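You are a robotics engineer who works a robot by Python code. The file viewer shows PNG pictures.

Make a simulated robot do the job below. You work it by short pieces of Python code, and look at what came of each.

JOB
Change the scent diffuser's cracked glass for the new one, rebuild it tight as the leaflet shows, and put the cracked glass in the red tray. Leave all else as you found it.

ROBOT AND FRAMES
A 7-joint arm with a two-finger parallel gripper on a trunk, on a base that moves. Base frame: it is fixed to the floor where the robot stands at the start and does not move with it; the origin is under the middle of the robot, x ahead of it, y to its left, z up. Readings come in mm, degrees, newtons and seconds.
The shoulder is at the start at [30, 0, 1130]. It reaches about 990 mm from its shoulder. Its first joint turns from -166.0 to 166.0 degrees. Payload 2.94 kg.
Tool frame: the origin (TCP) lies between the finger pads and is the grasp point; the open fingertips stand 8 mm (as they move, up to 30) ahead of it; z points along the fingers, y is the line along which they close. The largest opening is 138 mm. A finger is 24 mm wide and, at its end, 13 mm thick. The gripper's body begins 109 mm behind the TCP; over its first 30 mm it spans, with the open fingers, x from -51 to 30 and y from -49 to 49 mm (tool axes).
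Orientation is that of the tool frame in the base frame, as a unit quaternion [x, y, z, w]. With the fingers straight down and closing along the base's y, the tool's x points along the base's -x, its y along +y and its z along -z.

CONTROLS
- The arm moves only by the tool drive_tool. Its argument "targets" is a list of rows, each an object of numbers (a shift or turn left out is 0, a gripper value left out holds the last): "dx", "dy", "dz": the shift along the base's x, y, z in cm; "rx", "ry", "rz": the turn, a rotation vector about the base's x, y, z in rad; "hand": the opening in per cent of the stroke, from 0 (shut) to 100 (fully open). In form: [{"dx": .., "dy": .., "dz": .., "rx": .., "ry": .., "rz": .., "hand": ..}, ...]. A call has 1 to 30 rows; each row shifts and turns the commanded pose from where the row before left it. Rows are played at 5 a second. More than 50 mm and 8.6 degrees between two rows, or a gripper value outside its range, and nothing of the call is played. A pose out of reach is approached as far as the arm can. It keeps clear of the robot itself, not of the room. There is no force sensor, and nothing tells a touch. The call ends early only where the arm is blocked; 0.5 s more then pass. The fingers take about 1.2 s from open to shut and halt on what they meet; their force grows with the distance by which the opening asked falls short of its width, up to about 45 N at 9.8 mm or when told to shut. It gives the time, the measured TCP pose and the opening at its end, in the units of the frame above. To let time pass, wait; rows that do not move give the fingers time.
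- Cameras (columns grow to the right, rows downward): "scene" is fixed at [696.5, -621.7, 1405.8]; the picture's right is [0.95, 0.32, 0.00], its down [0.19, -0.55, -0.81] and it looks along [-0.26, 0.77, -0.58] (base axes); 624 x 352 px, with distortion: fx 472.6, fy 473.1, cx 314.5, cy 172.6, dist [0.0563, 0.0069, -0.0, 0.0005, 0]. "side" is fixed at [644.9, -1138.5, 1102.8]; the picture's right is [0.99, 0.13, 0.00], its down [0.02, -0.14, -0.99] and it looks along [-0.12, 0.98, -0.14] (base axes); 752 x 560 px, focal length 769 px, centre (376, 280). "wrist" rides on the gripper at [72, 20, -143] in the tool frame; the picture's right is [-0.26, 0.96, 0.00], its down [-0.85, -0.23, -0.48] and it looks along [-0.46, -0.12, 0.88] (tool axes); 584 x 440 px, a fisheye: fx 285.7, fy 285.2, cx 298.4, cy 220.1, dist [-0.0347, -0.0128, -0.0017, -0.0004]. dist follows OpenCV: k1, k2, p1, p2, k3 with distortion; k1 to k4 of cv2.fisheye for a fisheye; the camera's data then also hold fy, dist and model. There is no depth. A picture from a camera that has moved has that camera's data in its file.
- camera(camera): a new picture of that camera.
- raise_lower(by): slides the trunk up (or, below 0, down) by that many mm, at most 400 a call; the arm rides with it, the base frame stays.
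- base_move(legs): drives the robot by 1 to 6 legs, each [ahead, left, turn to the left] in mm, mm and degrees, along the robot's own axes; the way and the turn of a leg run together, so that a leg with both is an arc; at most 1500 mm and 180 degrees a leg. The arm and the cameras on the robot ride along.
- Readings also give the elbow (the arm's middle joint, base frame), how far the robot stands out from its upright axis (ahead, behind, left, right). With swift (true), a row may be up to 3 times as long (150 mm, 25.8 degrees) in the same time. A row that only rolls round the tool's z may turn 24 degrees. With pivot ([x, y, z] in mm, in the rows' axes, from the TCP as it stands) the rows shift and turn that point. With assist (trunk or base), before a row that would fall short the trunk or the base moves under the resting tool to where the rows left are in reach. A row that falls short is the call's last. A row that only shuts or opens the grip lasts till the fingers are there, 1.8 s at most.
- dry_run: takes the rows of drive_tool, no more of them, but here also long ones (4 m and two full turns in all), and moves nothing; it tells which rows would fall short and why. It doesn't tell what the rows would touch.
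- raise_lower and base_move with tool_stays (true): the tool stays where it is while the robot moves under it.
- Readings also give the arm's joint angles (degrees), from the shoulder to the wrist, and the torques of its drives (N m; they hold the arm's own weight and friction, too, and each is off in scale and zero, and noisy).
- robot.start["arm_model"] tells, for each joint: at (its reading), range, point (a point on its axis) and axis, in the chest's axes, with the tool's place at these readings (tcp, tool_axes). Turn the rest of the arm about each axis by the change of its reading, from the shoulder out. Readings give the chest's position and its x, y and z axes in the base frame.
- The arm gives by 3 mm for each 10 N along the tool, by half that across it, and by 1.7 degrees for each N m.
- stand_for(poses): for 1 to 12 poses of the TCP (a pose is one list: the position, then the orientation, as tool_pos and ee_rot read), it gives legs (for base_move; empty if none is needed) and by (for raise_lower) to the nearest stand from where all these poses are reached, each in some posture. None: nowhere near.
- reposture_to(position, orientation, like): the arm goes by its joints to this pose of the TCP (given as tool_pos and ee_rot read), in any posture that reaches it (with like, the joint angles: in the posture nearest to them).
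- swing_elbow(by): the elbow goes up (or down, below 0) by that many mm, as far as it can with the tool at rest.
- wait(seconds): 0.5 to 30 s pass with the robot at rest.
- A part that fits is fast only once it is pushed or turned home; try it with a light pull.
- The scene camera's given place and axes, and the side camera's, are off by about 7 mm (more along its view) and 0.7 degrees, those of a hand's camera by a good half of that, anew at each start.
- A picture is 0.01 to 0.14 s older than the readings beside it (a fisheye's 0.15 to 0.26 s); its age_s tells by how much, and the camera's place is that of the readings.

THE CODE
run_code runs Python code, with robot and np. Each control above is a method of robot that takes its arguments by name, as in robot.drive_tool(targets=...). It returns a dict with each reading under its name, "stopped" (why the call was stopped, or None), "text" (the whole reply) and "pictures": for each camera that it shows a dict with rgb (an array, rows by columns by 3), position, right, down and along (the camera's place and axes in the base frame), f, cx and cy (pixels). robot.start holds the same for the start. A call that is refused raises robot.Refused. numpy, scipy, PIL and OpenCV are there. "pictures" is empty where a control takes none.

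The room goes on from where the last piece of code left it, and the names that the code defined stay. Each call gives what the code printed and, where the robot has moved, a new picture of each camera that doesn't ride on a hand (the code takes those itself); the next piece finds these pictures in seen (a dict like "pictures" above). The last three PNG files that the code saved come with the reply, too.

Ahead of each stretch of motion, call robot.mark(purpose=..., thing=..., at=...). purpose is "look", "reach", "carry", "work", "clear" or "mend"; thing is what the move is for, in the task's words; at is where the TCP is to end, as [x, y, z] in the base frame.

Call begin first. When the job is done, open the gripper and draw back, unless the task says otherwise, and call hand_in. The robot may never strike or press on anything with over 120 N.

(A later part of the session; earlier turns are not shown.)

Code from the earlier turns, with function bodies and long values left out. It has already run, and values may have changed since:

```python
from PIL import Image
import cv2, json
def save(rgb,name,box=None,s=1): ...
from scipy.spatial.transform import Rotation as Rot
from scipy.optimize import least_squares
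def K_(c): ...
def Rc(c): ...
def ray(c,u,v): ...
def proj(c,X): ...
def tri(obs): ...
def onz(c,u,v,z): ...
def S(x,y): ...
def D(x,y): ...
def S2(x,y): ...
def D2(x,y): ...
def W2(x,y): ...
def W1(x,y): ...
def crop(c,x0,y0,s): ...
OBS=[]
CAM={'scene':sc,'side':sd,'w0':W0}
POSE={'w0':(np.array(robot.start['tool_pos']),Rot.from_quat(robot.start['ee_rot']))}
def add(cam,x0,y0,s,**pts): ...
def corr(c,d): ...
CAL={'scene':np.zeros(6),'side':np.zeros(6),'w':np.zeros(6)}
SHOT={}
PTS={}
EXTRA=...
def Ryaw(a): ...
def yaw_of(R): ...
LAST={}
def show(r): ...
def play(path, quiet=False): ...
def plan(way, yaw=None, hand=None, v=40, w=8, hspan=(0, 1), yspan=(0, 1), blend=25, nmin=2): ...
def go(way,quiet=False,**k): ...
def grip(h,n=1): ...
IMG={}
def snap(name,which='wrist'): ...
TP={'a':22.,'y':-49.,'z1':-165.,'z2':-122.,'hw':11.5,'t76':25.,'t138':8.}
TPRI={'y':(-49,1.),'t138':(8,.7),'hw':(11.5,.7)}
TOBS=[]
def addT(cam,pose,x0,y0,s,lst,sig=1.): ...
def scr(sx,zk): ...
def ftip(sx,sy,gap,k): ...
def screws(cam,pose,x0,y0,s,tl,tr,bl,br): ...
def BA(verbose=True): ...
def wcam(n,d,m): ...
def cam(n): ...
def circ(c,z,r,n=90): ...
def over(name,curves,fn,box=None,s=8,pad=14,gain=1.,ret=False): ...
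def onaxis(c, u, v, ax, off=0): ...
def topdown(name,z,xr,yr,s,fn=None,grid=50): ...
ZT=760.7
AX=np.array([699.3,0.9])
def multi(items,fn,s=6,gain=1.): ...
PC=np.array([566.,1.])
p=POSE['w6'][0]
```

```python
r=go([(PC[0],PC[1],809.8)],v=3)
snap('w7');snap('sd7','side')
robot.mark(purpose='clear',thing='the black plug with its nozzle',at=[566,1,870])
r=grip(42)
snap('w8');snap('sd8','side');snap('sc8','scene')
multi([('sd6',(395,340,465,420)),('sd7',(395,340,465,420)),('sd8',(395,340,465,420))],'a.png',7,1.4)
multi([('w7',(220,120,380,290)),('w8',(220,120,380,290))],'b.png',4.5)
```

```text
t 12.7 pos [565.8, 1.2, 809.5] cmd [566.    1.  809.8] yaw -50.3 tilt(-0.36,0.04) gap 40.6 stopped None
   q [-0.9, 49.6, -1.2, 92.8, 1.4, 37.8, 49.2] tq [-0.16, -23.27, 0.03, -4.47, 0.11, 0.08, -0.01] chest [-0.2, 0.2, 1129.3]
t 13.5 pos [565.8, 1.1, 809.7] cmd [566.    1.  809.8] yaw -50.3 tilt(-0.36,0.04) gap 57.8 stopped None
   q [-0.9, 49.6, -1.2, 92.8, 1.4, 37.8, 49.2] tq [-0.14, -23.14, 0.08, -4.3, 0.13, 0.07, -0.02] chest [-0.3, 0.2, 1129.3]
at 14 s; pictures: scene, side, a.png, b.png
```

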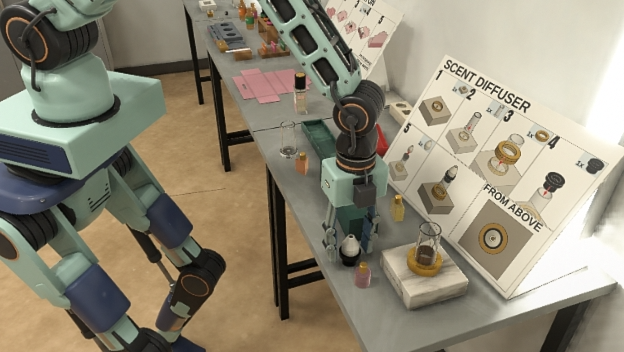

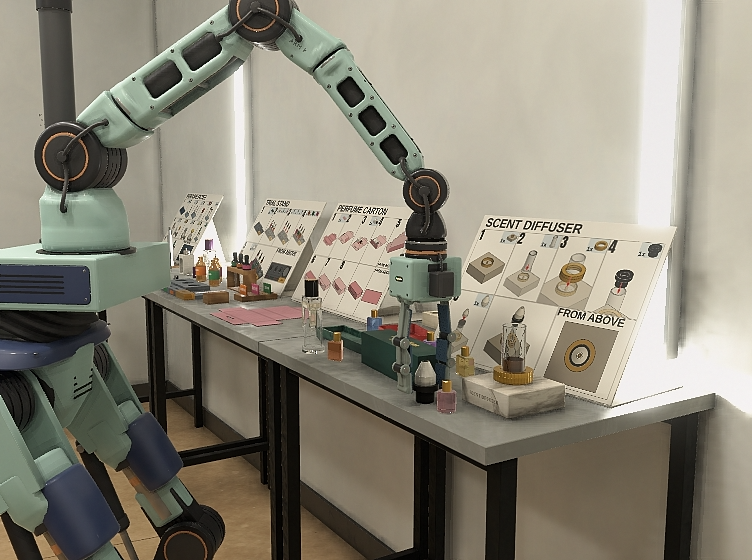

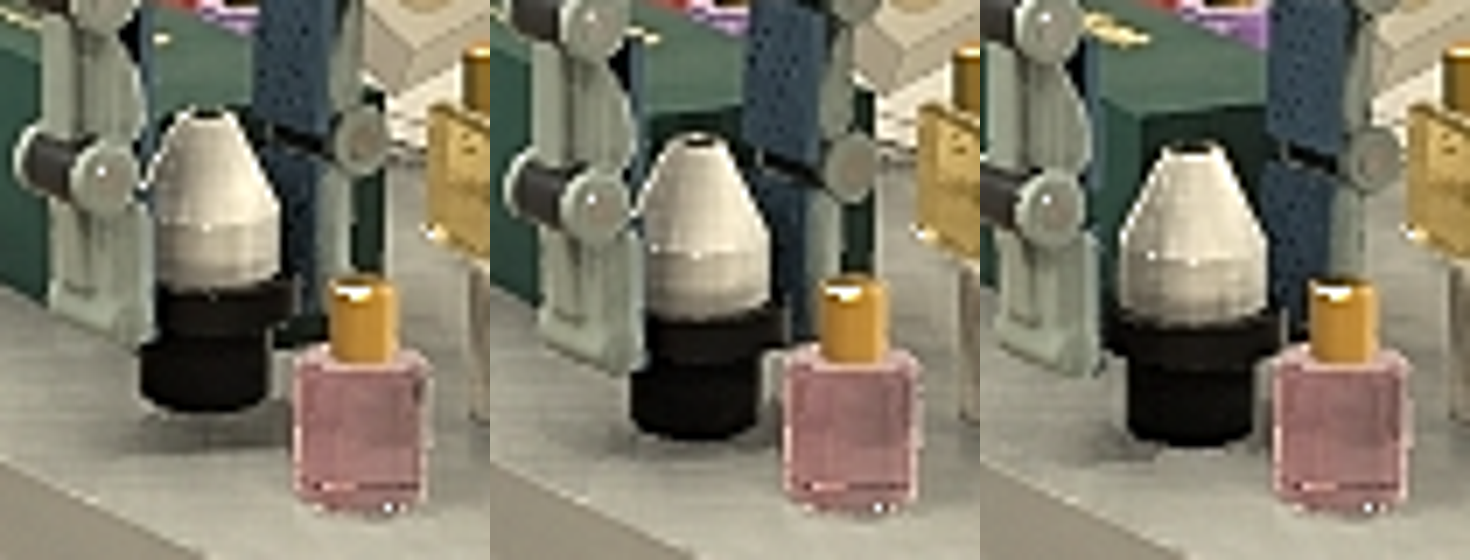

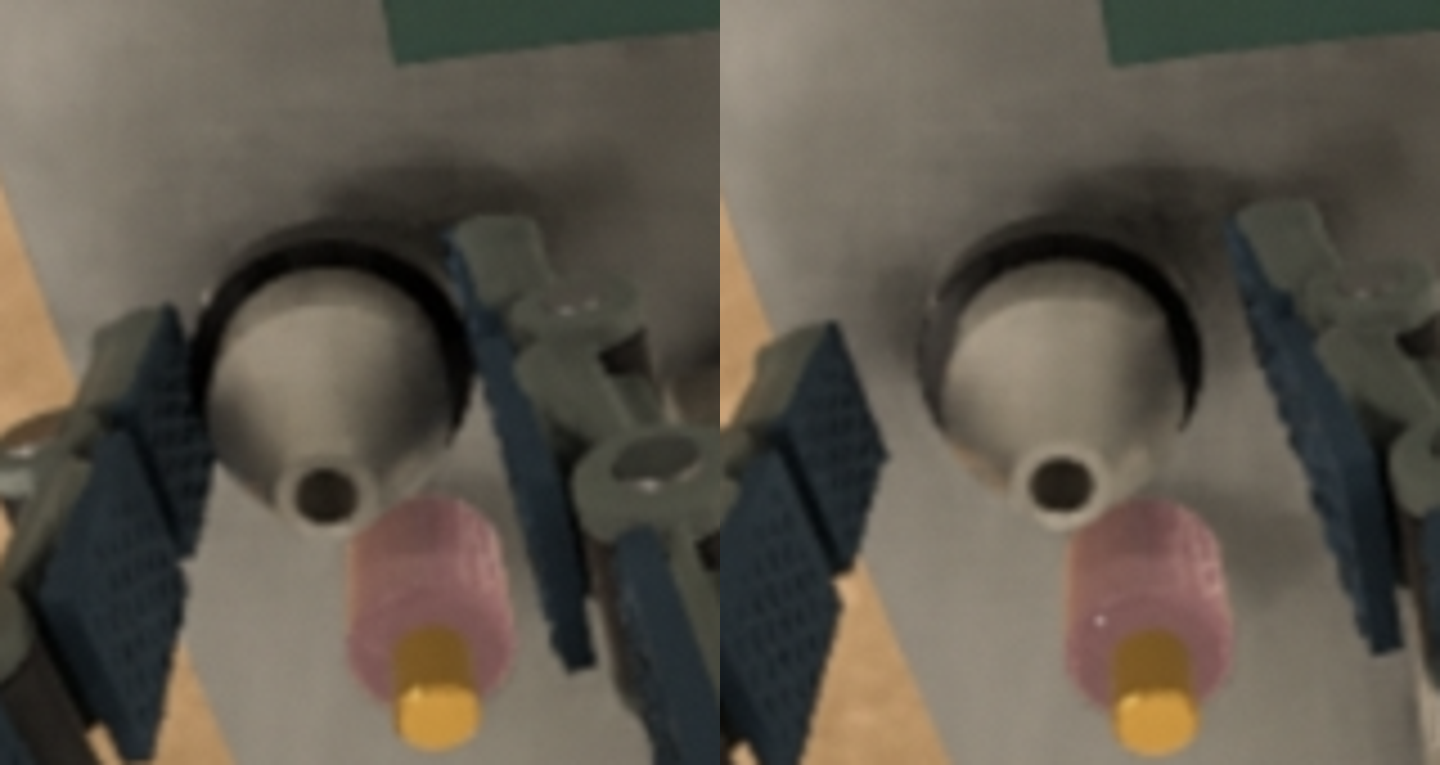

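```python
robot.mark(purpose='reach',thing='the gold collar',at=[699.5,1,829])
r=go([(PC[0],PC[1],885),(625,1,935),(699.8,1.2,942),(699.8,1.2,895)],yaw=-160,hand=57,yspan=(.17,.88),hspan=(.17,.7),v=35,blend=25)
snap('w9');snap('sd9','side');snap('sc9','scene')
save(IMG['w9']['rgb'],'a.png',None,2)
cur=[circ(AX,798.5,29.7),circ(AX,814.5,29.7),circ(AX,882.2,17.5),circ(AX,882.2,15)]
over('w9',cur,'b.png',s=9)
```

```text
t 19.1 pos [700.0, 0.9, 894.8] cmd [699.8   1.2 895. ] yaw -160.0 tilt(-0.27,0.19) gap 78.2 stopped None
   q [-10.4, 64.1, -25.4, 50.4, 24.4, 69.8, 149.8] tq [-0.16, -27.61, -2.19, -5.37, 0.1, -0.11, -0.01] chest [-0.3, 0.2, 1129.3]
w9 box (242, 117, 341, 244) s 9
at 19 s; pictures: scene, side, a.png, b.png
```

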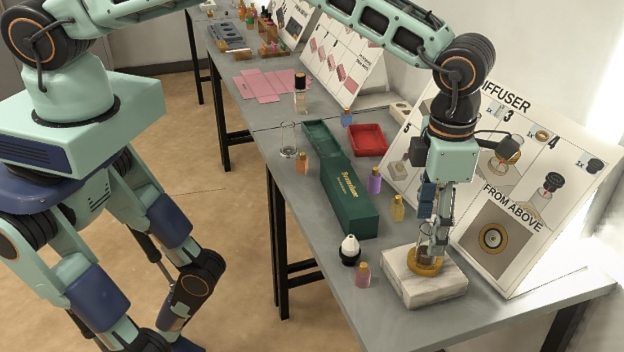

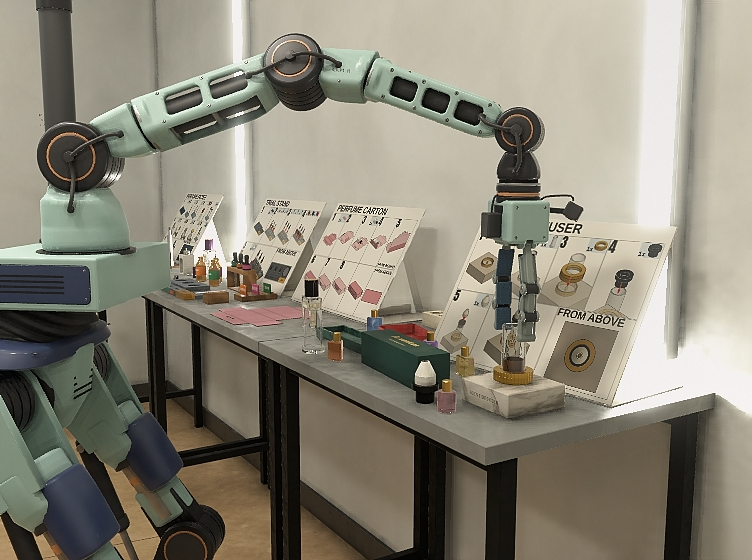

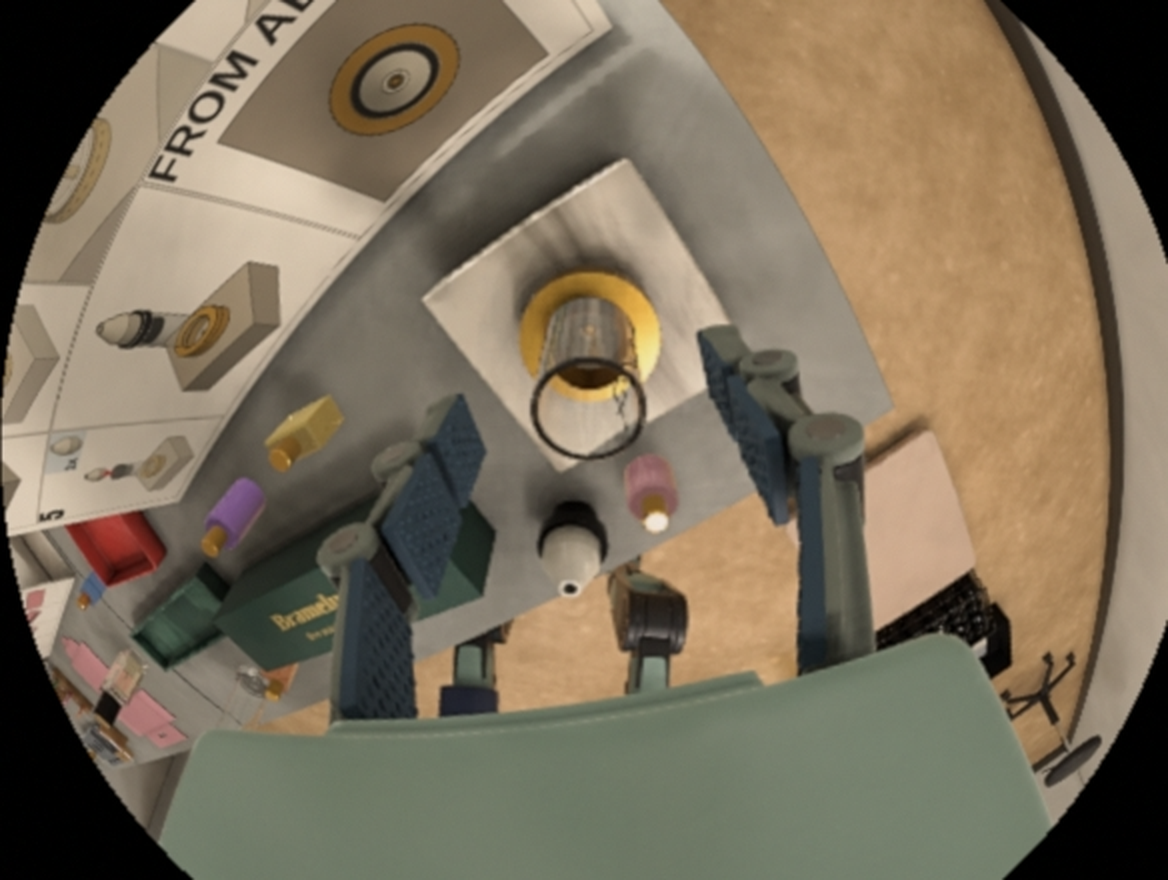

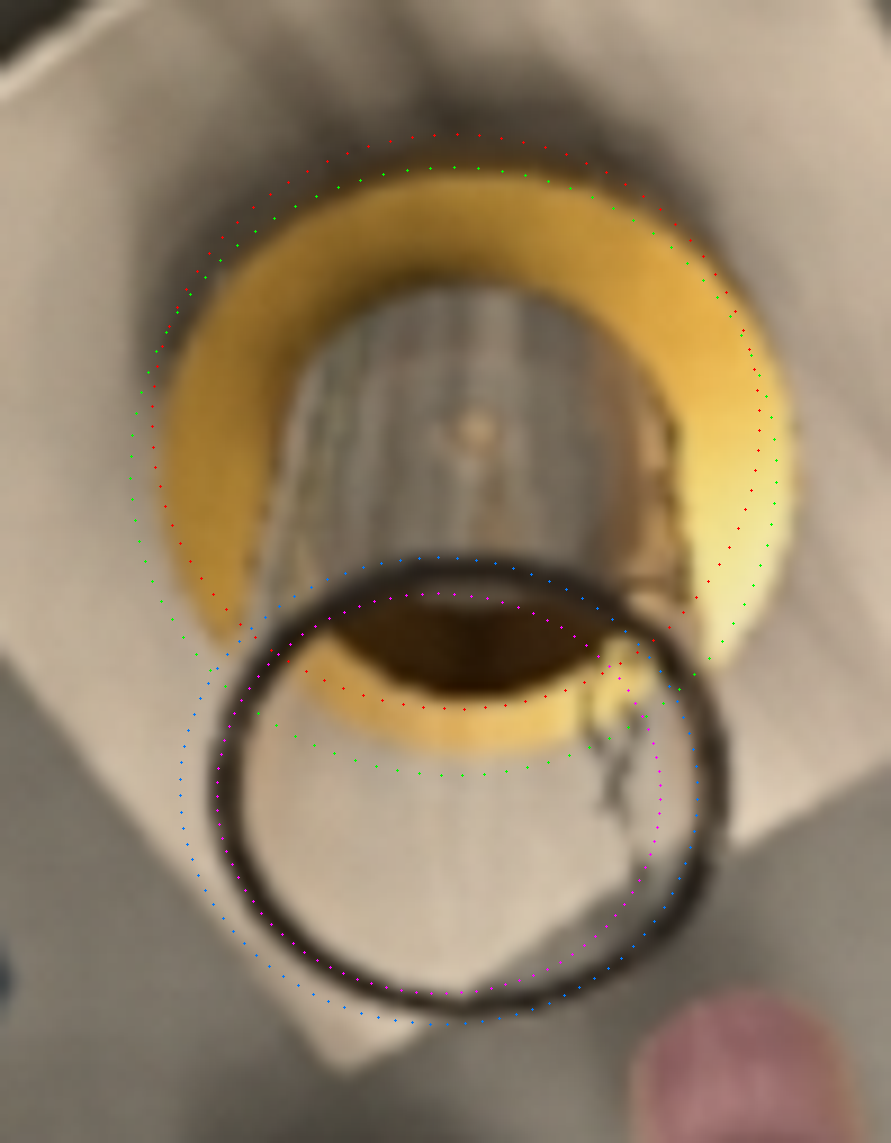

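```python
save(IMG['w9']['rgb'],'a.png',(90,60,370,320),4.5)
multi([('sd9',(470,180,590,350)),('sc9',(400,110,520,280))],'b.png',6)
for n in ['pink','yel','pur','gTn','gTr','bTn','bTl','bTr','lBR','lX']: print(n,(proj(cam('w9'),PTS[n])[0]+.5-[90,60])*4.5)
p,R=POSE['w9']
for c,o in(('side',(470,180)),('scene',(280,110))):
    print(c,[((proj(cam(c),p+R.apply([sx*TP['a'],48.5,TP[z]]))[0]+.5-o)*6).round() for z in('z1','z2') for sx in(-1,1)])
def shift(n0,n1,box):
    a=cv2.cvtColor(IMG[n0]['rgb'],cv2.COLOR_RGB2GRAY).astype(np.float32);b=cv2.cvtColor(IMG[n1]['rgb'],cv2.COLOR_RGB2GRAY).astype(np.float32)
    t=a[box[1]:box[3],box[0]:box[2]]; M=np.array([[1,0,box[0]],[0,1,box[1]]],np.float32)
    cc,M=cv2.findTransformECC(t,b,M,cv2.MOTION_TRANSLATION,(3,100,1e-5),None,1)
    return np.round([M[0,2]-box[0],M[1,2]-box[1],cc],2).tolist()
print(shift('sd0','sd9',(466,388,570,422)),shift('sc0','sc9',(380,280,470,312)))
```

```text
pink [1058.9  908.3]
yel [215.3 772.4]
pur [ 57.4 967.9]
gTn [ 666.8 1075.7]
gTr [521.  903.6]
bTn [1274.2  547.8]
bTl [848.1 792.3]
bTr [996.1  93.7]
lBR [ 962.6 -210.2]
lX [-300.3  710.8]
side [array([288., 165.]), array([457., 164.]), array([283., 346.]), array([451., 343.])]
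scene [array([980., 266.]), array([1169.,  264.]), array([950., 416.]), array([1131.,  415.])]
[-0.03, 0.0, 0.99] [-0.16, -0.03, 0.99]
at 19 s; pictures: a.png, b.png
```

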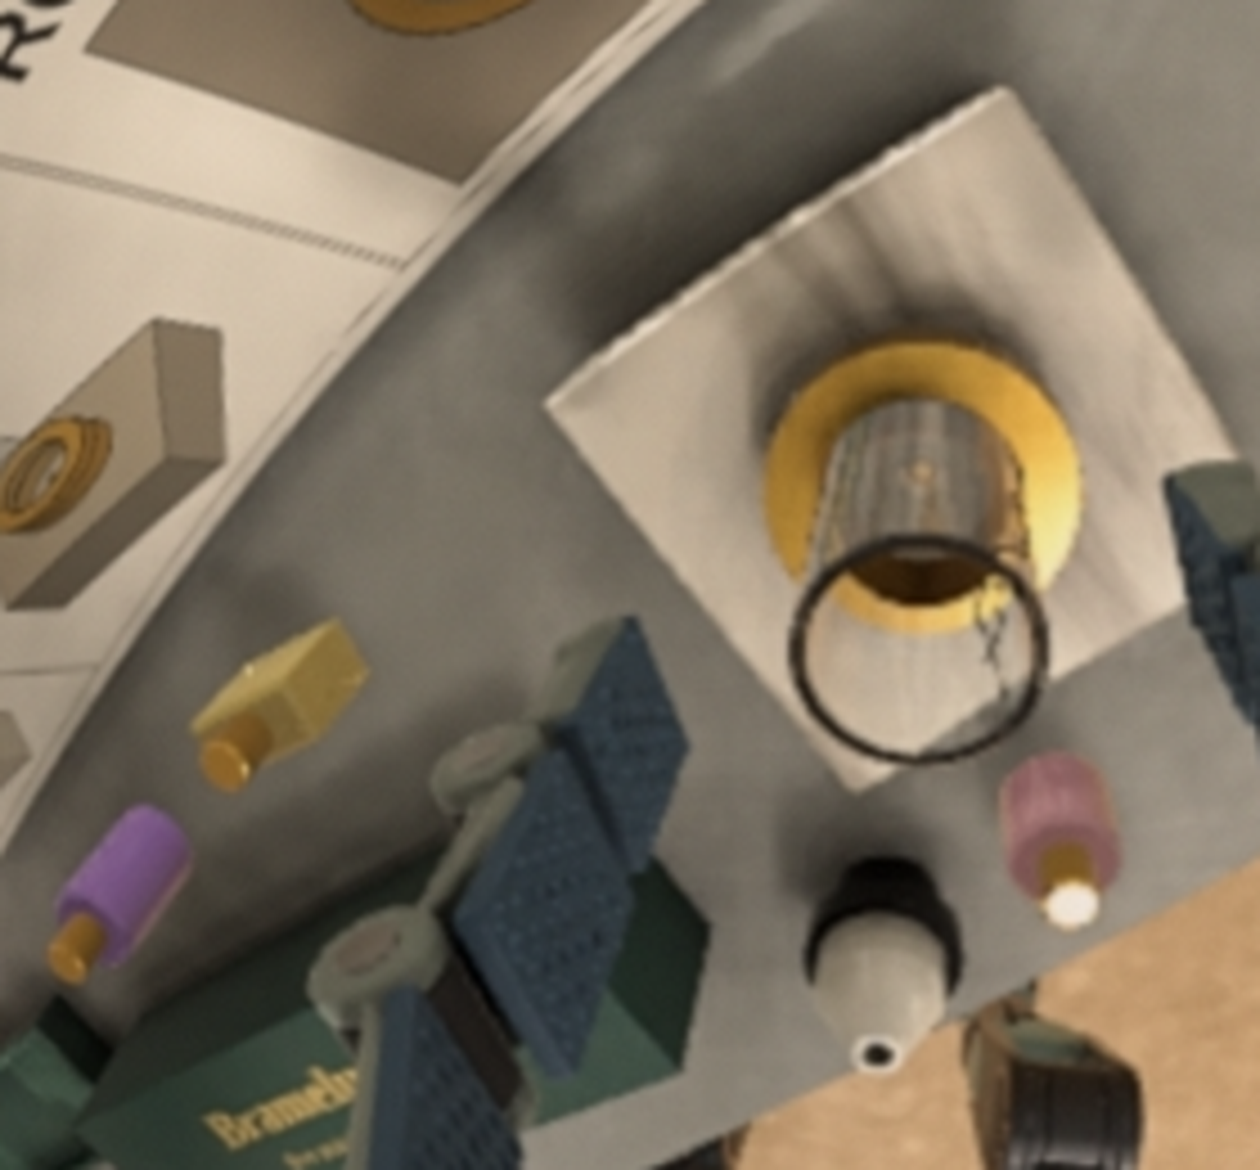

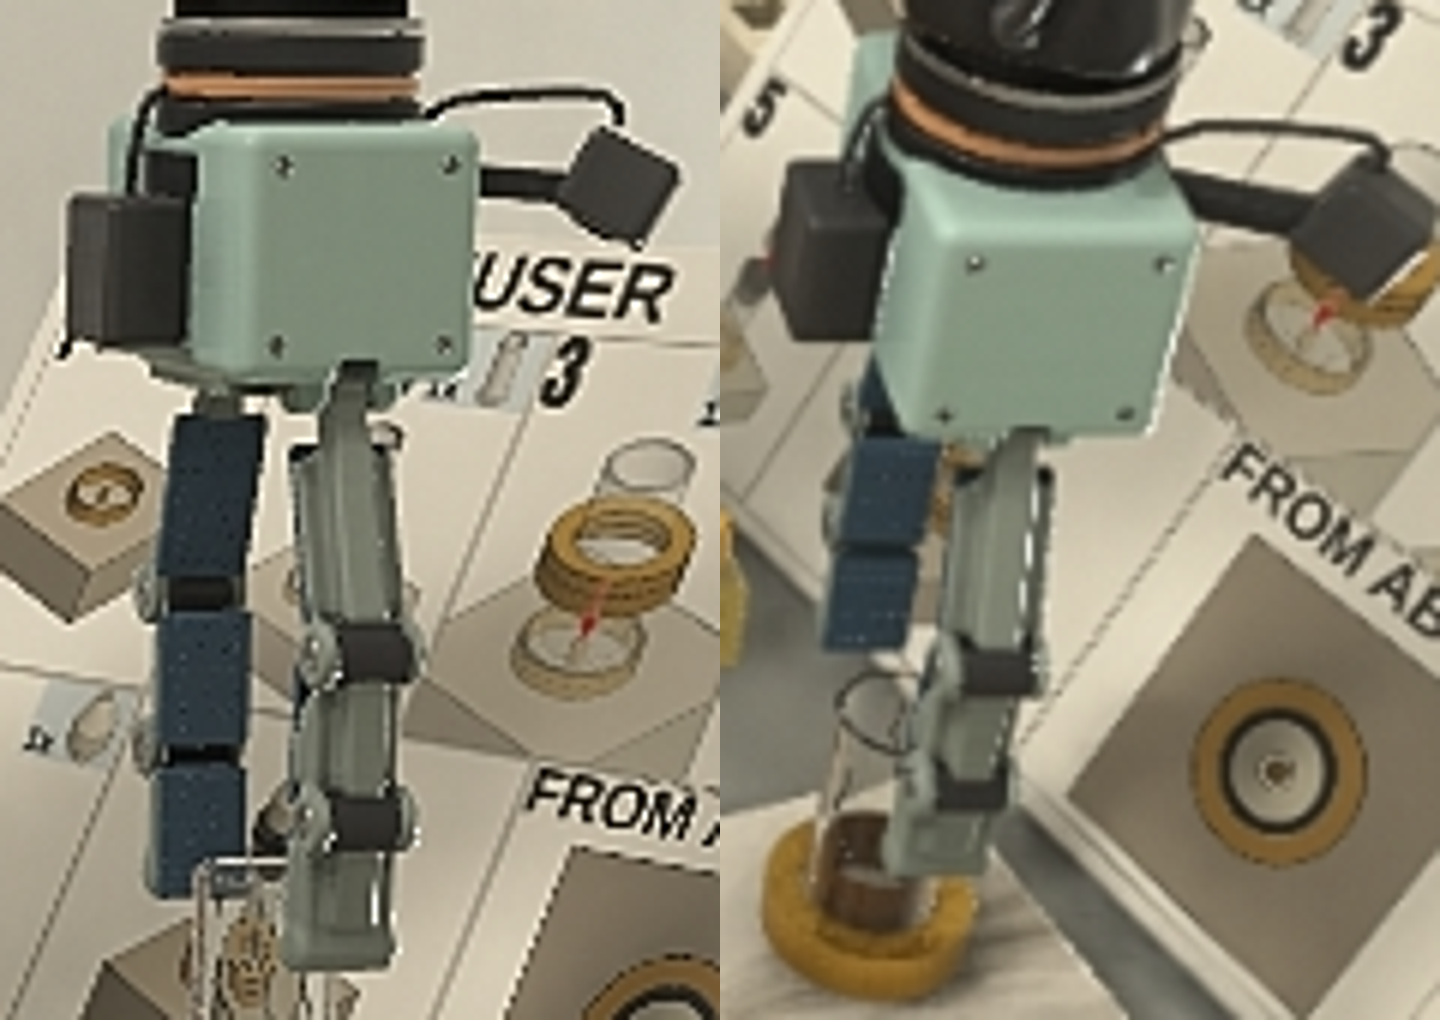

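```python
add('w9',90,60,4.5,pink=(1072,906),yel=(225,767),pur=(69,964),gTn=(681,1070),gBn=(710,930),bTl=(859,793),bTr=(1004,85),bTf=(544,404),ptip=(877,1055))
add('w2',170,40,5,bTf=(819,246))
add('w6',0,0,2,gTn=(614,265),gTr=(835,243),pink=(634,547),yel=(979,79),bTf=(1005,388))
add('w8',220,120,4.5,ptip=(1061-720,484),pink=(1156-720,719),gTn=(1115-720,67))
add('side',395,340,7,ptip=(1193-980,150))
def scr2(sx,zk): return lambda T:np.array([sx*T['a'],-T['y'],T[zk]])
addT('side','w9',470,180,6,[(scr2(-1,'z1'),(283,165)),(scr2(1,'z1'),(451,164)),(scr2(-1,'z2'),(277,345)),(scr2(1,'z2'),(446,344))],.5)
addT('scene','w9',280,110,6,[(scr2(-1,'z1'),(975,263)),(scr2(1,'z1'),(1164,263)),(scr2(-1,'z2'),(944,415)),(scr2(1,'z2'),(1126,414))],.5)
TP['t78']=26.
addT('w9','w9',90,60,4.5,[(ftip(1,1,78.2,'t78'),(1163,479)),(ftip(1,-1,78.2,'t78'),(636,615)),(ftip(-1,-1,78.2,'t78'),(691,747))])
TOBS[:]=[o for o in TOBS if not(o[0]=='scene' and o[5]==1.)]
import inspect
SP=[1.,1.,.8,.15,.15,.15]
def BA(verbose=True):
    names=sorted({o[1] for o in OBS if sum(q[1]==o[1] for q in OBS)>1})
    ws=[n for n in CAM if n[0]=='w' and (any(o[0]==n for o in OBS) or any(o[1]==n for o in TOBS))]
    tk=list(TP)
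    x0=[CAL['scene'],CAL['side'],CAL['w']]+[SHOT.get(n,np.zeros(6)) for n in ws]
    for n in names: x0.append(PTS[n] if n in PTS else tri([(cam(c),u,v) for c,m,u,v in OBS if m==n])[0])
    x0.append([TP[k] for k in tk])
    x0=np.concatenate(x0); o=18+6*len(ws); ot=o+3*len(names)
    G={}
    for c,n,u,v in OBS:
        if n in names: G.setdefault(c,[]).append((names.index(n),u,v))
    G={c:(np.array([a[0] for a in g]),np.array([a[1:] for a in g])) for c,g in G.items()}
    GT={}
    for c,pose,f,u,v,sg in TOBS: GT.setdefault((c,pose),[]).append((f,u,v,sg))
    def unpack(x):
        C={'scene':corr(CAM['scene'],x[:6]),'side':corr(CAM['side'],x[6:12])};Q={}
        for i,n in enumerate(ws):
            d=x[18+6*i:24+6*i]; p,R=POSE[n]; dR=Rot.from_rotvec(np.radians(d[3:]))
            Q[n]=(p+d[:3],dR*R); C[n]=wcam(n,d,x[12:18])
        return C,Q,{n:x[o+3*i:o+3*i+3] for i,n in enumerate(names)},dict(zip(tk,x[ot:]))
    def res(x):
        C,Q,X,T=unpack(x); XX=x[o:ot].reshape(-1,3)
        r=[x[:6]/[5,5,8,.5,.5,.5],x[6:12]/[5,5,8,.5,.5,.5],x[12:18]/[3,3,4,.3,.3,.3]]
        for i in range(len(ws)): r.append(x[18+6*i:24+6*i]/SP)
        for c,(ii,uv) in G.items(): r.append(((proj(C[c],XX[ii])-uv)/.5).ravel())
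        for (c,pose),g in GT.items():
            p,R=Q[pose]; a=np.array([k[1:] for k in g]); r.append(((proj(C[c],p+R.apply([k[0](T) for k in g]))-a[:,:2])/a[:,2:]).ravel())
        for k,(m,s_) in TPRI.items(): r.append([(T[k]-m)/s_])
        for f in EXTRA: r.append(np.atleast_1d(f(X)))
        return np.concatenate(r)
    s=least_squares(res,x0,loss='soft_l1',f_scale=1.5,max_nfev=25)
    x=s.x; CAL['scene'],CAL['side'],CAL['w']=x[:6],x[6:12],x[12:18]
    C,Q,X,T=unpack(x); PTS.update(X); TP.update(T)
    for i,n in enumerate(ws): SHOT[n]=x[18+6*i:24+6*i]
    with np.printoptions(precision=2): print(CAL); print(SHOT); print({k:round(float(v),1) for k,v in TP.items()})
    if verbose:
        for n in names: print(n,PTS[n],[(c,np.round(proj(C[c],PTS[n])[0]-[u,v],1).tolist()) for c,m,u,v in OBS if m==n])
        print([(c,pose,np.round(proj(C[c],Q[pose][0]+Q[pose][1].apply(f(T)))[0]-[u,v],1).tolist()) for c,pose,f,u,v,sg in TOBS])
# fingertip corners: let the apparent gap have a free offset
TP['dg']=0.;TPRI['dg']=(0,1.5)
TOBS[:]=[(c,ps,(lambda T,f=f:(lambda X:X+np.array([0,np.sign(X[1])*T['dg'],0]))(f(T))) if sg==1. else f,u,v,sg*.7 if sg==1. else sg) for c,ps,f,u,v,sg in TOBS]
BA()
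```

```text
{'scene': array([ 9.69, -1.77, -0.56, -0.43, -0.12,  0.25]), 'side': array([-1.12, -2.08, -8.39, -0.17,  0.38,  0.  ]), 'w': array([ 3.11, -0.1 , -3.73,  0.13, -0.27, -0.24])}
{'w0': array([ 0.17, -0.02,  0.15,  0.03,  0.03, -0.1 ]), 'w1': array([ 0.11,  0.17, -0.24,  0.01,  0.02, -0.04]), 'w2': array([ 1.06, -0.81, -0.19, -0.  , -0.08,  0.13]), 'w6': array([ 0.18,  0.54,  0.88, -0.05, -0.02, -0.07]), 'w8': array([-1.93, -0.86, -0.26,  0.01,  0.  ,  0.02]), 'w9': array([-0.33,  0.93, -0.29,  0.1 , -0.02, -0.03])}
{'a': 21.1, 'y': -48.6, 'z1': -164.9, 'z2': -122.8, 'hw': 11.8, 't76': 26.0, 't138': 8.2, 't61': 29.7, 't78': 25.2, 'dg': 0.8}
bBn [691.  -74.2 761.8] [('scene', [0.2, 0.3]), ('side', [0.0, -0.1]), ('w0', [0.0, -1.1])]
bTf [708.9  77.3 796.6] [('w9', [-0.2, -0.1]), ('w2', [-0.4, 0.8]), ('w6', [0.2, -0.3])]
bTl [623.8   8.8 796.1] [('scene', [-0.3, -0.3]), ('side', [0.3, 0.0]), ('w1', [-0.3, 0.5]), ('w2', [-0.8, -1.1]), ('w9', [0.1, -0.6])]
bTn [690.  -76.2 795.6] [('scene', [-0.1, -0.2]), ('side', [-0.7, -0.1]), ('w0', [-0.6, -0.0]), ('w1', [-0.1, 0.3]), ('w2', [0.5, -0.1])]
bTr [776.1  -8.6 795.6] [('scene', [0.3, -0.2]), ('side', [0.4, 0.2]), ('w9', [0.0, 0.4])]
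blu [421.6 496.3 810.5] [('side', [0.1, 0.0]), ('scene', [-0.1, -0.1])]
gBf [434.5 227.7 760.6] [('side', [0.3, -0.3]), ('scene', [-0.1, -0.1]), ('w0', [-0.4, -0.3])]
gBn [552.2  48.8 760.8] [('scene', [0.1, -0.5]), ('side', [-0.5, -0.4]), ('w1', [-0.1, 0.1]), ('w2', [0.5, 0.1]), ('w9', [0.2, 0.1])]
gTf [433.8 229.8 817. ] [('side', [0.2, -0.1]), ('scene', [-0.3, -0.0])]
gTn [552.1  48.3 817.2] [('scene', [0.2, 0.1]), ('side', [-0.0, 0.2]), ('w2', [-0.1, 0.7]), ('w9', [0.0, 0.3]), ('w6', [0.4, -0.4]), ('w8', [-0.2, 0.1])]
gTr [601.9  81.1 817.1] [('scene', [0.2, -0.0]), ('side', [0.3, -0.1]), ('w1', [0.2, 0.1]), ('w6', [-0.3, -0.0])]
l1 [656.8 385.6 997.5] [('scene', [0.5, 0.2]), ('side', [-0.5, -0.1])]
l5 [611.3 343.3 882.2] [('scene', [-0.2, -0.8]), ('side', [0.1, 0.2]), ('w1', [-0.3, 0.1])]
lBL [549.4 302.3 766.5] [('scene', [-1.6, 1.4]), ('w0', [0.2, 0.2]), ('w1', [0.5, 0.2])]
lBR [845.5   1.3 761.2] [('scene', [-0.4, 1.0]), ('side', [-0.0, -0.2]), ('w2', [0.4, -0.2])]
lTL [ 656.9  408.4 1024.1] [('scene', [-0.2, -0.1]), ('side', [0.2, 0.0])]
lX [673.1 270.7 885.7] [('scene', [1.5, 0.0]), ('side', [-0.7, -0.3]), ('w0', [-0.2, -0.3]), ('w1', [-0.1, 0.0])]
ora [384.6 246.7 810.6] [('side', [0.0, 0.1]), ('scene', [-0.1, 0.1]), ('w0', [0.2, 0.1])]
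pink [602.  -40.8 804.3] [('scene', [-0.0, 0.3]), ('side', [0.1, 0.3]), ('w0', [0.5, 0.6]), ('w1', [0.3, -0.5]), ('w2', [0.1, -0.0]), ('w9', [-0.5, -0.5]), ('w6', [-0.4, 0.9]), ('w8', [-0.1, -0.1])]
ptip [567.3   0.8 821.9] [('w9', [0.1, 0.1]), ('w8', [0.1, -0.1]), ('side', [0.1, 0.0])]
pur [560.3 227.8 820.4] [('side', [-0.2, 0.3]), ('scene', [0.1, 0.1]), ('w0', [0.0, 0.8]), ('w1', [0.0, -0.3]), ('w9', [-0.2, -0.0])]
tip [699.9   0.6 925.2] [('scene', [-0.1, -0.2]), ('side', [0.4, -0.0]), ('w1', [-0.1, -0.2]), ('w2', [-0.0, -0.0])]
yel [624.8 159.9 810.4] [('scene', [0.1, -0.2]), ('side', [-0.1, 0.3]), ('w1', [0.1, -0.6]), ('w9', [-0.1, -0.0]), ('w6', [0.1, 0.2])]
[('w0', 'w0', [0.3, -0.2]), ('w0', 'w0', [0.0, -0.2]), ('w0', 'w0', [0.9, 0.3]), ('w0', 'w0', [0.4, -0.2]), ('side', 'w0', [0.8, -0.1]), ('side', 'w0', [-0.6, 0.1]), ('side', 'w0', [-0.2, -0.0]), ('side', 'w0', [-0.0, -0.2]), ('side', 'w0', [0.1, 0.2]), ('side', 'w0', [-0.1, -0.1]), ('scene', 'w0', [-0.1, -0.2]), ('scene', 'w0', [0.1, 0.1]), ('scene', 'w0', [0.0, 0.1]), ('scene', 'w0', [0.1, 0.2]), ('side', 'w1', [0.2, 0.2]), ('side', 'w1', [0.0, 0.0]), ('side', 'w1', [0.2, 0.0]), ('side', 'w1', [-0.1, -0.0]), ('scene', 'w1', [-0.1, 0.0]), ('scene', 'w1', [0.1, 0.1]), ('scene', 'w1', [-0.1, -0.1]), ('scene', 'w1', [-0.2, -0.0]), ('w1', 'w1', [-0.2, -0.7]), ('w1', 'w1', [1.1, -0.2]), ('w1', 'w1', [0.4, 0.6]), ('side', 'w1', [-0.7, -0.8]), ('side', 'w2', [-0.3, 0.1]), ('side', 'w2', [-0.0, -0.2]), ('side', 'w2', [-0.0, -0.2]), ('side', 'w2', [0.1, -0.0]), ('w2', 'w2', [0.0, 0.7]), ('w2', 'w2', [1.5, 0.6]), ('w2', 'w2', [0.3, 0.4]), ('side', 'w2', [0.3, 0.2]), ('side', 'w2', [-0.3, 0.7]), ('side', 'w9', [-0.0, 0.1]), ('side', 'w9', [0.1, 0.0]), ('side', 'w9', [0.1, 0.2]), ('side', 'w9', [-0.1, -0.1]), ('scene', 'w9',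 [-0.0, 0.1]), ('scene', 'w9', [-0.1, -0.1]), ('scene', 'w9', [0.2, -0.1]), ('scene', 'w9', [0.1, -0.1]), ('w9', 'w9', [-1.1, -1.2]), ('w9', 'w9', [-2.4, -0.2]), ('w9', 'w9', [-2.4, 0.2])]
at 19 s; pictures: none, as the robot has not moved
```

```python
with np.printoptions(precision=2):
  for n in [k for k in CAM if k[0]=='w']:
    p,R=POSE[n];c=CAM[n]
    M=Rot.from_matrix(R.as_matrix().T@Rc(c).T)
    if n=='w0':M0=M
    print(n,R.inv().apply(c['position']-p),np.degrees((M*M0.inv()).as_rotvec()),c['age_s'],shift('w0',n,(60,375,330,440))[:2] if n!='w0' else '')
```

```text
w0 [  71.6   18.6 -141.6] [0. 0. 0.] 0.211 
w1 [  71.58   18.87 -142.08] [ 0.01 -0.1   0.01] 0.192 [0.15, 0.33]
w2 [  72.97   19.1  -142.98] [ 0.06  0.05 -0.07] 0.201 [-0.18, 0.46]
w3 [  73.29   19.9  -141.95] [ 0.05 -0.19 -0.24] 0.217 [-0.22, 0.42]
w4 [  73.4    18.67 -143.55] [-0.03 -0.18 -0.19] 0.216 [-0.21, 0.41]
w5 [  72.45   19.97 -143.06] [-0.02 -0.15 -0.25] 0.199 [-0.23, 0.39]
w6 [  71.89   18.61 -141.85] [-0.04 -0.2  -0.26] 0.214 [-0.11, 0.7]
w7 [  71.99   20.37 -143.46] [ 0.04 -0.14 -0.2 ] 0.213 [-0.14, 0.67]
w8 [  72.13   20.36 -143.36] [ 0.03 -0.16 -0.2 ] 0.213 [-0.14, 0.67]
w9 [  70.4    19.86 -142.02] [-0.    0.03  0.04] 0.21 [0.83, 0.77]
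at 19 s; pictures: none, as the robot has not moved
```

```python
RAW={n:(POSE[n],CAM[n]) for n in CAM if n[0]=='w'}
MP=np.array([72.1,19.6,-142.7]); MR=Rot.from_matrix([POSE[n][1].as_matrix().T@Rc(CAM[n]).T for n in('w0','w1','w2','w3','w9')]).mean()
def fuse(n):
    (p,R),c=RAW[n]; R2=Rot.from_matrix(Rc(c).T)*MR.inv(); Rm=Rot.concatenate([R,R2]).mean()
    p2=c['position']-Rm.apply(MP); pm=(p+p2)/2
    POSE[n]=(pm,Rm); c=dict(c); c['position']=pm+Rm.apply(MP); c['right'],c['down'],c['along']=(Rm*MR).as_matrix().T; CAM[n]=c
for n in RAW: fuse(n)
def snap(name,which='wrist'):
    c=robot.camera(camera=which)['pictures'][which]; IMG[name]=c
    r=LAST['r']; POSE[name]=(np.array(r['tool_pos']),Rot.from_quat(r['ee_rot']))
    if which=='wrist': RAW[name]=(POSE[name],c); fuse(name)
    return c['rgb']
def snaps(k):
    snap('w%s'%k);snap('sd%s'%k,'side');snap('sc%s'%k,'scene')
SHOT.clear(); SP=[.6,.6,.6,.1,.1,.1]
BA()
for n in RAW: print(n,POSE[n][0])
```

```text
{'scene': array([ 8.96, -0.91,  0.38, -0.46, -0.15,  0.29]), 'side': array([-1.32, -1.99, -7.2 , -0.15,  0.38,  0.05]), 'w': array([ 2.5 , -0.12, -2.88,  0.12, -0.28, -0.29])}
{'w0': array([ 0.02, -0.03,  0.07, -0.  ,  0.03, -0.06]), 'w1': array([-0.21,  0.1 , -0.2 ,  0.04, -0.06, -0.04]), 'w2': array([ 0.68, -0.43, -0.53,  0.  ,  0.  ,  0.07]), 'w6': array([ 0.51,  0.53,  0.72, -0.01, -0.02, -0.01]), 'w8': array([-1.02, -0.4 , -0.  , -0.  , -0.  ,  0.02]), 'w9': array([-0.19,  0.22, -0.02,  0.01,  0.04,  0.  ])}
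{'a': 21.1, 'y': -48.6, 'z1': -164.5, 'z2': -122.5, 'hw': 11.8, 't76': 26.9, 't138': 8.1, 't61': 28.8, 't78': 27.1, 'dg': 0.9}
bBn [690.7 -74.3 761.7] [('scene', [0.2, 0.2]), ('side', [0.0, -0.0]), ('w0', [-0.0, -1.2])]
bTf [708.8  77.1 795.9] [('w9', [0.1, 0.0]), ('w2', [-0.2, 0.6]), ('w6', [0.3, -0.4])]
bTl [623.6   8.6 795.8] [('scene', [-0.2, -0.3]), ('side', [0.3, 0.1]), ('w1', [-0.3, 0.6]), ('w2', [-0.9, -1.1]), ('w9', [0.1, -0.5])]
bTn [689.7 -76.3 795.4] [('scene', [-0.1, -0.2]), ('side', [-0.7, -0.1]), ('w0', [-0.6, -0.1]), ('w1', [-0.0, 0.3]), ('w2', [0.5, 0.0])]
bTr [776.1  -8.6 795.4] [('scene', [0.5, -0.2]), ('side', [0.6, 0.2]), ('w9', [-0.0, 0.7])]
blu [421.4 496.9 809.8] [('side', [0.1, 0.0]), ('scene', [-0.1, -0.1])]
gBf [434.4 227.6 760.2] [('side', [0.3, -0.3]), ('scene', [-0.1, -0.1]), ('w0', [-0.4, -0.3])]
gBn [552.1  48.6 760.5] [('scene', [0.1, -0.5]), ('side', [-0.5, -0.4]), ('w1', [-0.1, 0.2]), ('w2', [0.3, 0.0]), ('w9', [0.1, 0.1])]
gTf [433.7 229.6 816.6] [('side', [0.2, -0.1]), ('scene', [-0.3, -0.0])]
gTn [552.1  48.2 816.9] [('scene', [0.2, 0.1]), ('side', [0.0, 0.3]), ('w2', [-0.3, 0.6]), ('w9', [0.1, 0.2]), ('w6', [0.5, -0.3]), ('w8', [-0.3, 0.0])]
gTr [601.7  80.9 816.8] [('scene', [0.1, -0.0]), ('side', [0.3, -0.1]), ('w1', [0.2, 0.1]), ('w6', [-0.3, -0.0])]
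l1 [656.5 385.7 997. ] [('scene', [0.5, 0.1]), ('side', [-0.4, -0.1])]
l5 [611.1 343.5 881.8] [('scene', [-0.2, -0.8]), ('side', [0.1, 0.2]), ('w1', [-0.3, 0.1])]
lBL [549.2 302.3 766.1] [('scene', [-1.6, 1.4]), ('w0', [0.2, 0.2]), ('w1', [0.5, 0.2])]
lBR [845.    0.9 761.2] [('scene', [-0.5, 1.1]), ('side', [-0.1, -0.1]), ('w2', [0.6, -0.1])]
lTL [ 656.5  408.7 1023.6] [('scene', [-0.2, -0.1]), ('side', [0.2, 0.0])]
lX [672.9 270.7 885.3] [('scene', [1.6, 0.0]), ('side', [-0.6, -0.3]), ('w0', [-0.2, -0.3]), ('w1', [-0.1, 0.0])]
ora [384.5 246.9 810. ] [('side', [-0.0, 0.1]), ('scene', [-0.1, 0.1]), ('w0', [0.2, 0.1])]
pink [601.7 -40.8 803.8] [('scene', [-0.1, 0.3]), ('side', [0.1, 0.5]), ('w0', [0.5, 0.5]), ('w1', [0.4, -0.6]), ('w2', [-0.0, -0.1]), ('w9', [-0.7, -0.5]), ('w6', [-0.3, 1.0]), ('w8', [-0.0, 0.0])]
ptip [567.2   0.8 821.5] [('w9', [0.0, 0.1]), ('w8', [0.0, -0.0]), ('side', [0.1, 0.1])]
pur [560.1 227.8 819.9] [('side', [-0.2, 0.3]), ('scene', [0.1, 0.2]), ('w0', [0.0, 0.8]), ('w1', [0.1, -0.3]), ('w9', [-0.2, 0.0])]
tip [699.6   0.4 924.9] [('scene', [-0.0, -0.2]), ('side', [0.5, 0.0]), ('w1', [-0.0, -0.2]), ('w2', [-0.1, 0.0])]
yel [624.8 159.8 810. ] [('scene', [0.2, -0.2]), ('side', [0.0, 0.3]), ('w1', [0.0, -0.5]), ('w9', [0.0, 0.1]), ('w6', [0.1, 0.1])]
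[('w0', 'w0', [0.0, -0.1]), ('w0', 'w0', [-0.3, -0.2]), ('w0', 'w0', [0.3, 0.4]), ('w0', 'w0', [-0.2, -0.0]), ('side', 'w0', [0.7, -0.1]), ('side', 'w0', [-0.7, 0.1]), ('side', 'w0', [-0.1, -0.0]), ('side', 'w0', [0.0, -0.2]), ('side', 'w0', [0.1, 0.2]), ('side', 'w0', [-0.1, -0.1]), ('scene', 'w0', [-0.1, -0.3]), ('scene', 'w0', [0.1, 0.1]), ('scene', 'w0', [-0.0, 0.1]), ('scene', 'w0', [0.1, 0.2]), ('side', 'w1', [0.2, 0.2]), ('side', 'w1', [0.1, -0.0]), ('side', 'w1', [0.3, 0.0]), ('side', 'w1', [-0.0, -0.0]), ('scene', 'w1', [-0.0, 0.0]), ('scene', 'w1', [0.1, -0.0]), ('scene', 'w1', [0.0, -0.1]), ('scene', 'w1', [-0.1, -0.1]), ('w1', 'w1', [-0.3, -0.4]), ('w1', 'w1', [1.3, -0.0]), ('w1', 'w1', [0.4, 0.7]), ('side', 'w1', [-0.5, -0.3]), ('side', 'w2', [-0.3, 0.0]), ('side', 'w2', [-0.0, -0.2]), ('side', 'w2', [-0.1, -0.3]), ('side', 'w2', [0.0, -0.0]), ('w2', 'w2', [0.1, -0.4]), ('w2', 'w2', [0.3, -0.1]), ('w2', 'w2', [-0.6, 0.1]), ('side', 'w2', [-0.0, -0.4]), ('side', 'w2', [-0.7, 0.1]), ('side', 'w9', [-0.0, 0.1]), ('side', 'w9', [0.1, 0.1]), ('side', 'w9', [0.1, 0.1]), ('side', 'w9', [-0.1, -0.1]), ('scene', 'w9', [-0.1, 0.2]), ('scene', 'w9', [-0.2, -0.0]), ('scene', 'w9', [0.1, -0.0]), ('scene', 'w9', [-0.0, -0.0]), ('w9', 'w9', [0.3, -0.5]), ('w9', 'w9', [-0.1, -0.0]), ('w9', 'w9', [-0.4, 0.1])]
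w0 [ 279.  -218.  1044.4]
w1 [ 590.1  -44.7 1004. ]
w2 [698.3   0.7 960.4]
w3 [698.4   1.2 909.4]
w4 [698.4   0.1 910.8]
w5 [699.1   0.6 920.6]
w6 [564.6  -0.  814.7]
w7 [566.2   1.4 809.9]
w8 [566.2   1.3 810.1]
w9 [699.3   0.5 894.4]
at 19 s; pictures: none, as the robot has not moved
```

```python
from scipy.ndimage import map_coordinates, gaussian_filter
AX=np.array([699.6,0.4])
def fitring(name,c0,z,r,mode='dark',arc=None,span=2.5,chan=None,fitz=False,it=3,verbose=True):
    # fits a horizontal circle to a dark line or an edge; returns centre, radius (or z)
    c=cam(name); g=IMG[name]['rgb'].astype(float); g=g.mean(2) if chan is None else g@np.array(chan,float); g=gaussian_filter(g,.6)
    t=np.radians(np.arange(0,360,4.) if arc is None else np.concatenate([np.arange(a,b,3.) for a,b in arc])); e=np.c_[np.cos(t),np.sin(t)]
    x=np.array([c0[0],c0[1],z if fitz else r],float)
    for k in range(it):
        zz,rr=(x[2],r) if fitz else (z,x[2])
        s=np.arange(-span,span+.01,.1); P3=np.concatenate([x[:2]+(rr+s)[None,:,None]*e[:,None,:],np.full((len(t),len(s),1),zz)],2)
        q=proj(c,P3.reshape(-1,3)); v=map_coordinates(g,[q[:,1],q[:,0]],order=3,mode='nearest').reshape(len(t),len(s))
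        d=np.gradient(v,axis=1); sc_={'dark':-v,'bright':v,'down':-d,'up':d,'edge':abs(d)}[mode]
        j=sc_.argmax(1); ok=(j>0)&(j<len(s)-1); uv=q.reshape(len(t),len(s),2)[np.arange(len(t)),j][ok]
        D=np.array([ray(c,*a) for a in uv])
        def res(x):
            zz,rr=(x[2],r) if fitz else (z,x[2]); X=c['position']+D*((zz-c['position'][2])/D[:,2:]); return np.linalg.norm(X[:,:2]-x[:2],axis=1)-rr
        o=least_squares(res,x,loss='cauchy',f_scale=.2); x=o.x
    if verbose: print(name,'ring',np.round(x,2).tolist(),'n',ok.sum(),'mad %.2f'%np.median(abs(o.fun)))
    return x
fitring('w9',AX,882.2,16.5)
fitring('w9',AX,814.5,29.7,'down',arc=[(-110,160)],chan=(1,0,-1))
r=go([(700.2,0.9,829.6)],v=20)
snaps(10)
r=grip(35)
snaps(11)
multi([('sd10',(470,290,560,410)),('sd11',(470,290,560,410))],'a.png',7)
multi([('w10',(200,110,400,340)),('w11',(200,110,400,340))],'b.png',3.6)
for n in('w10','w11'): print(POSE[n][0]); fitring(n,AX,882.2,16.5)
```

```text
w9 ring [699.93, 0.06, 16.59] n 86 mad 0.09
w9 ring [699.73, 0.19, 29.37] n 85 mad 0.10
t 20.5 pos [700.2, 0.0, 827.7] cmd [700.2   0.9 829.6] yaw -160.0 tilt(-0.38,0.17) gap 78.2 stopped None
   q [-9.9, 69.8, -24.2, 50.1, 25.4, 64.4, 149.4] tq [0.06, -28.66, -2.2, -5.23, 0.13, -0.02, -0.01] chest [-0.2, 0.2, 1129.3]
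t 21.5 pos [699.2, -0.4, 828.9] cmd [700.2   0.9 829.6] yaw -160.0 tilt(-0.25,0.07) gap 58.6 stopped None
   q [-10.0, 69.7, -24.3, 50.2, 25.3, 64.4, 149.4] tq [-0.94, -27.66, -1.41, -5.31, 0.67, 0.54, 0.0] chest [-0.2, 0.1, 1129.3]
[700.2  -0.1 828.2]
w10 ring [702.48, -0.95, 16.21] n 85 mad 0.10
[699.7  -0.4 829. ]
w11 ring [699.72, -0.71, 16.63] n 88 mad 0.20
at 22 s; pictures: scene, side, a.png, b.png
```

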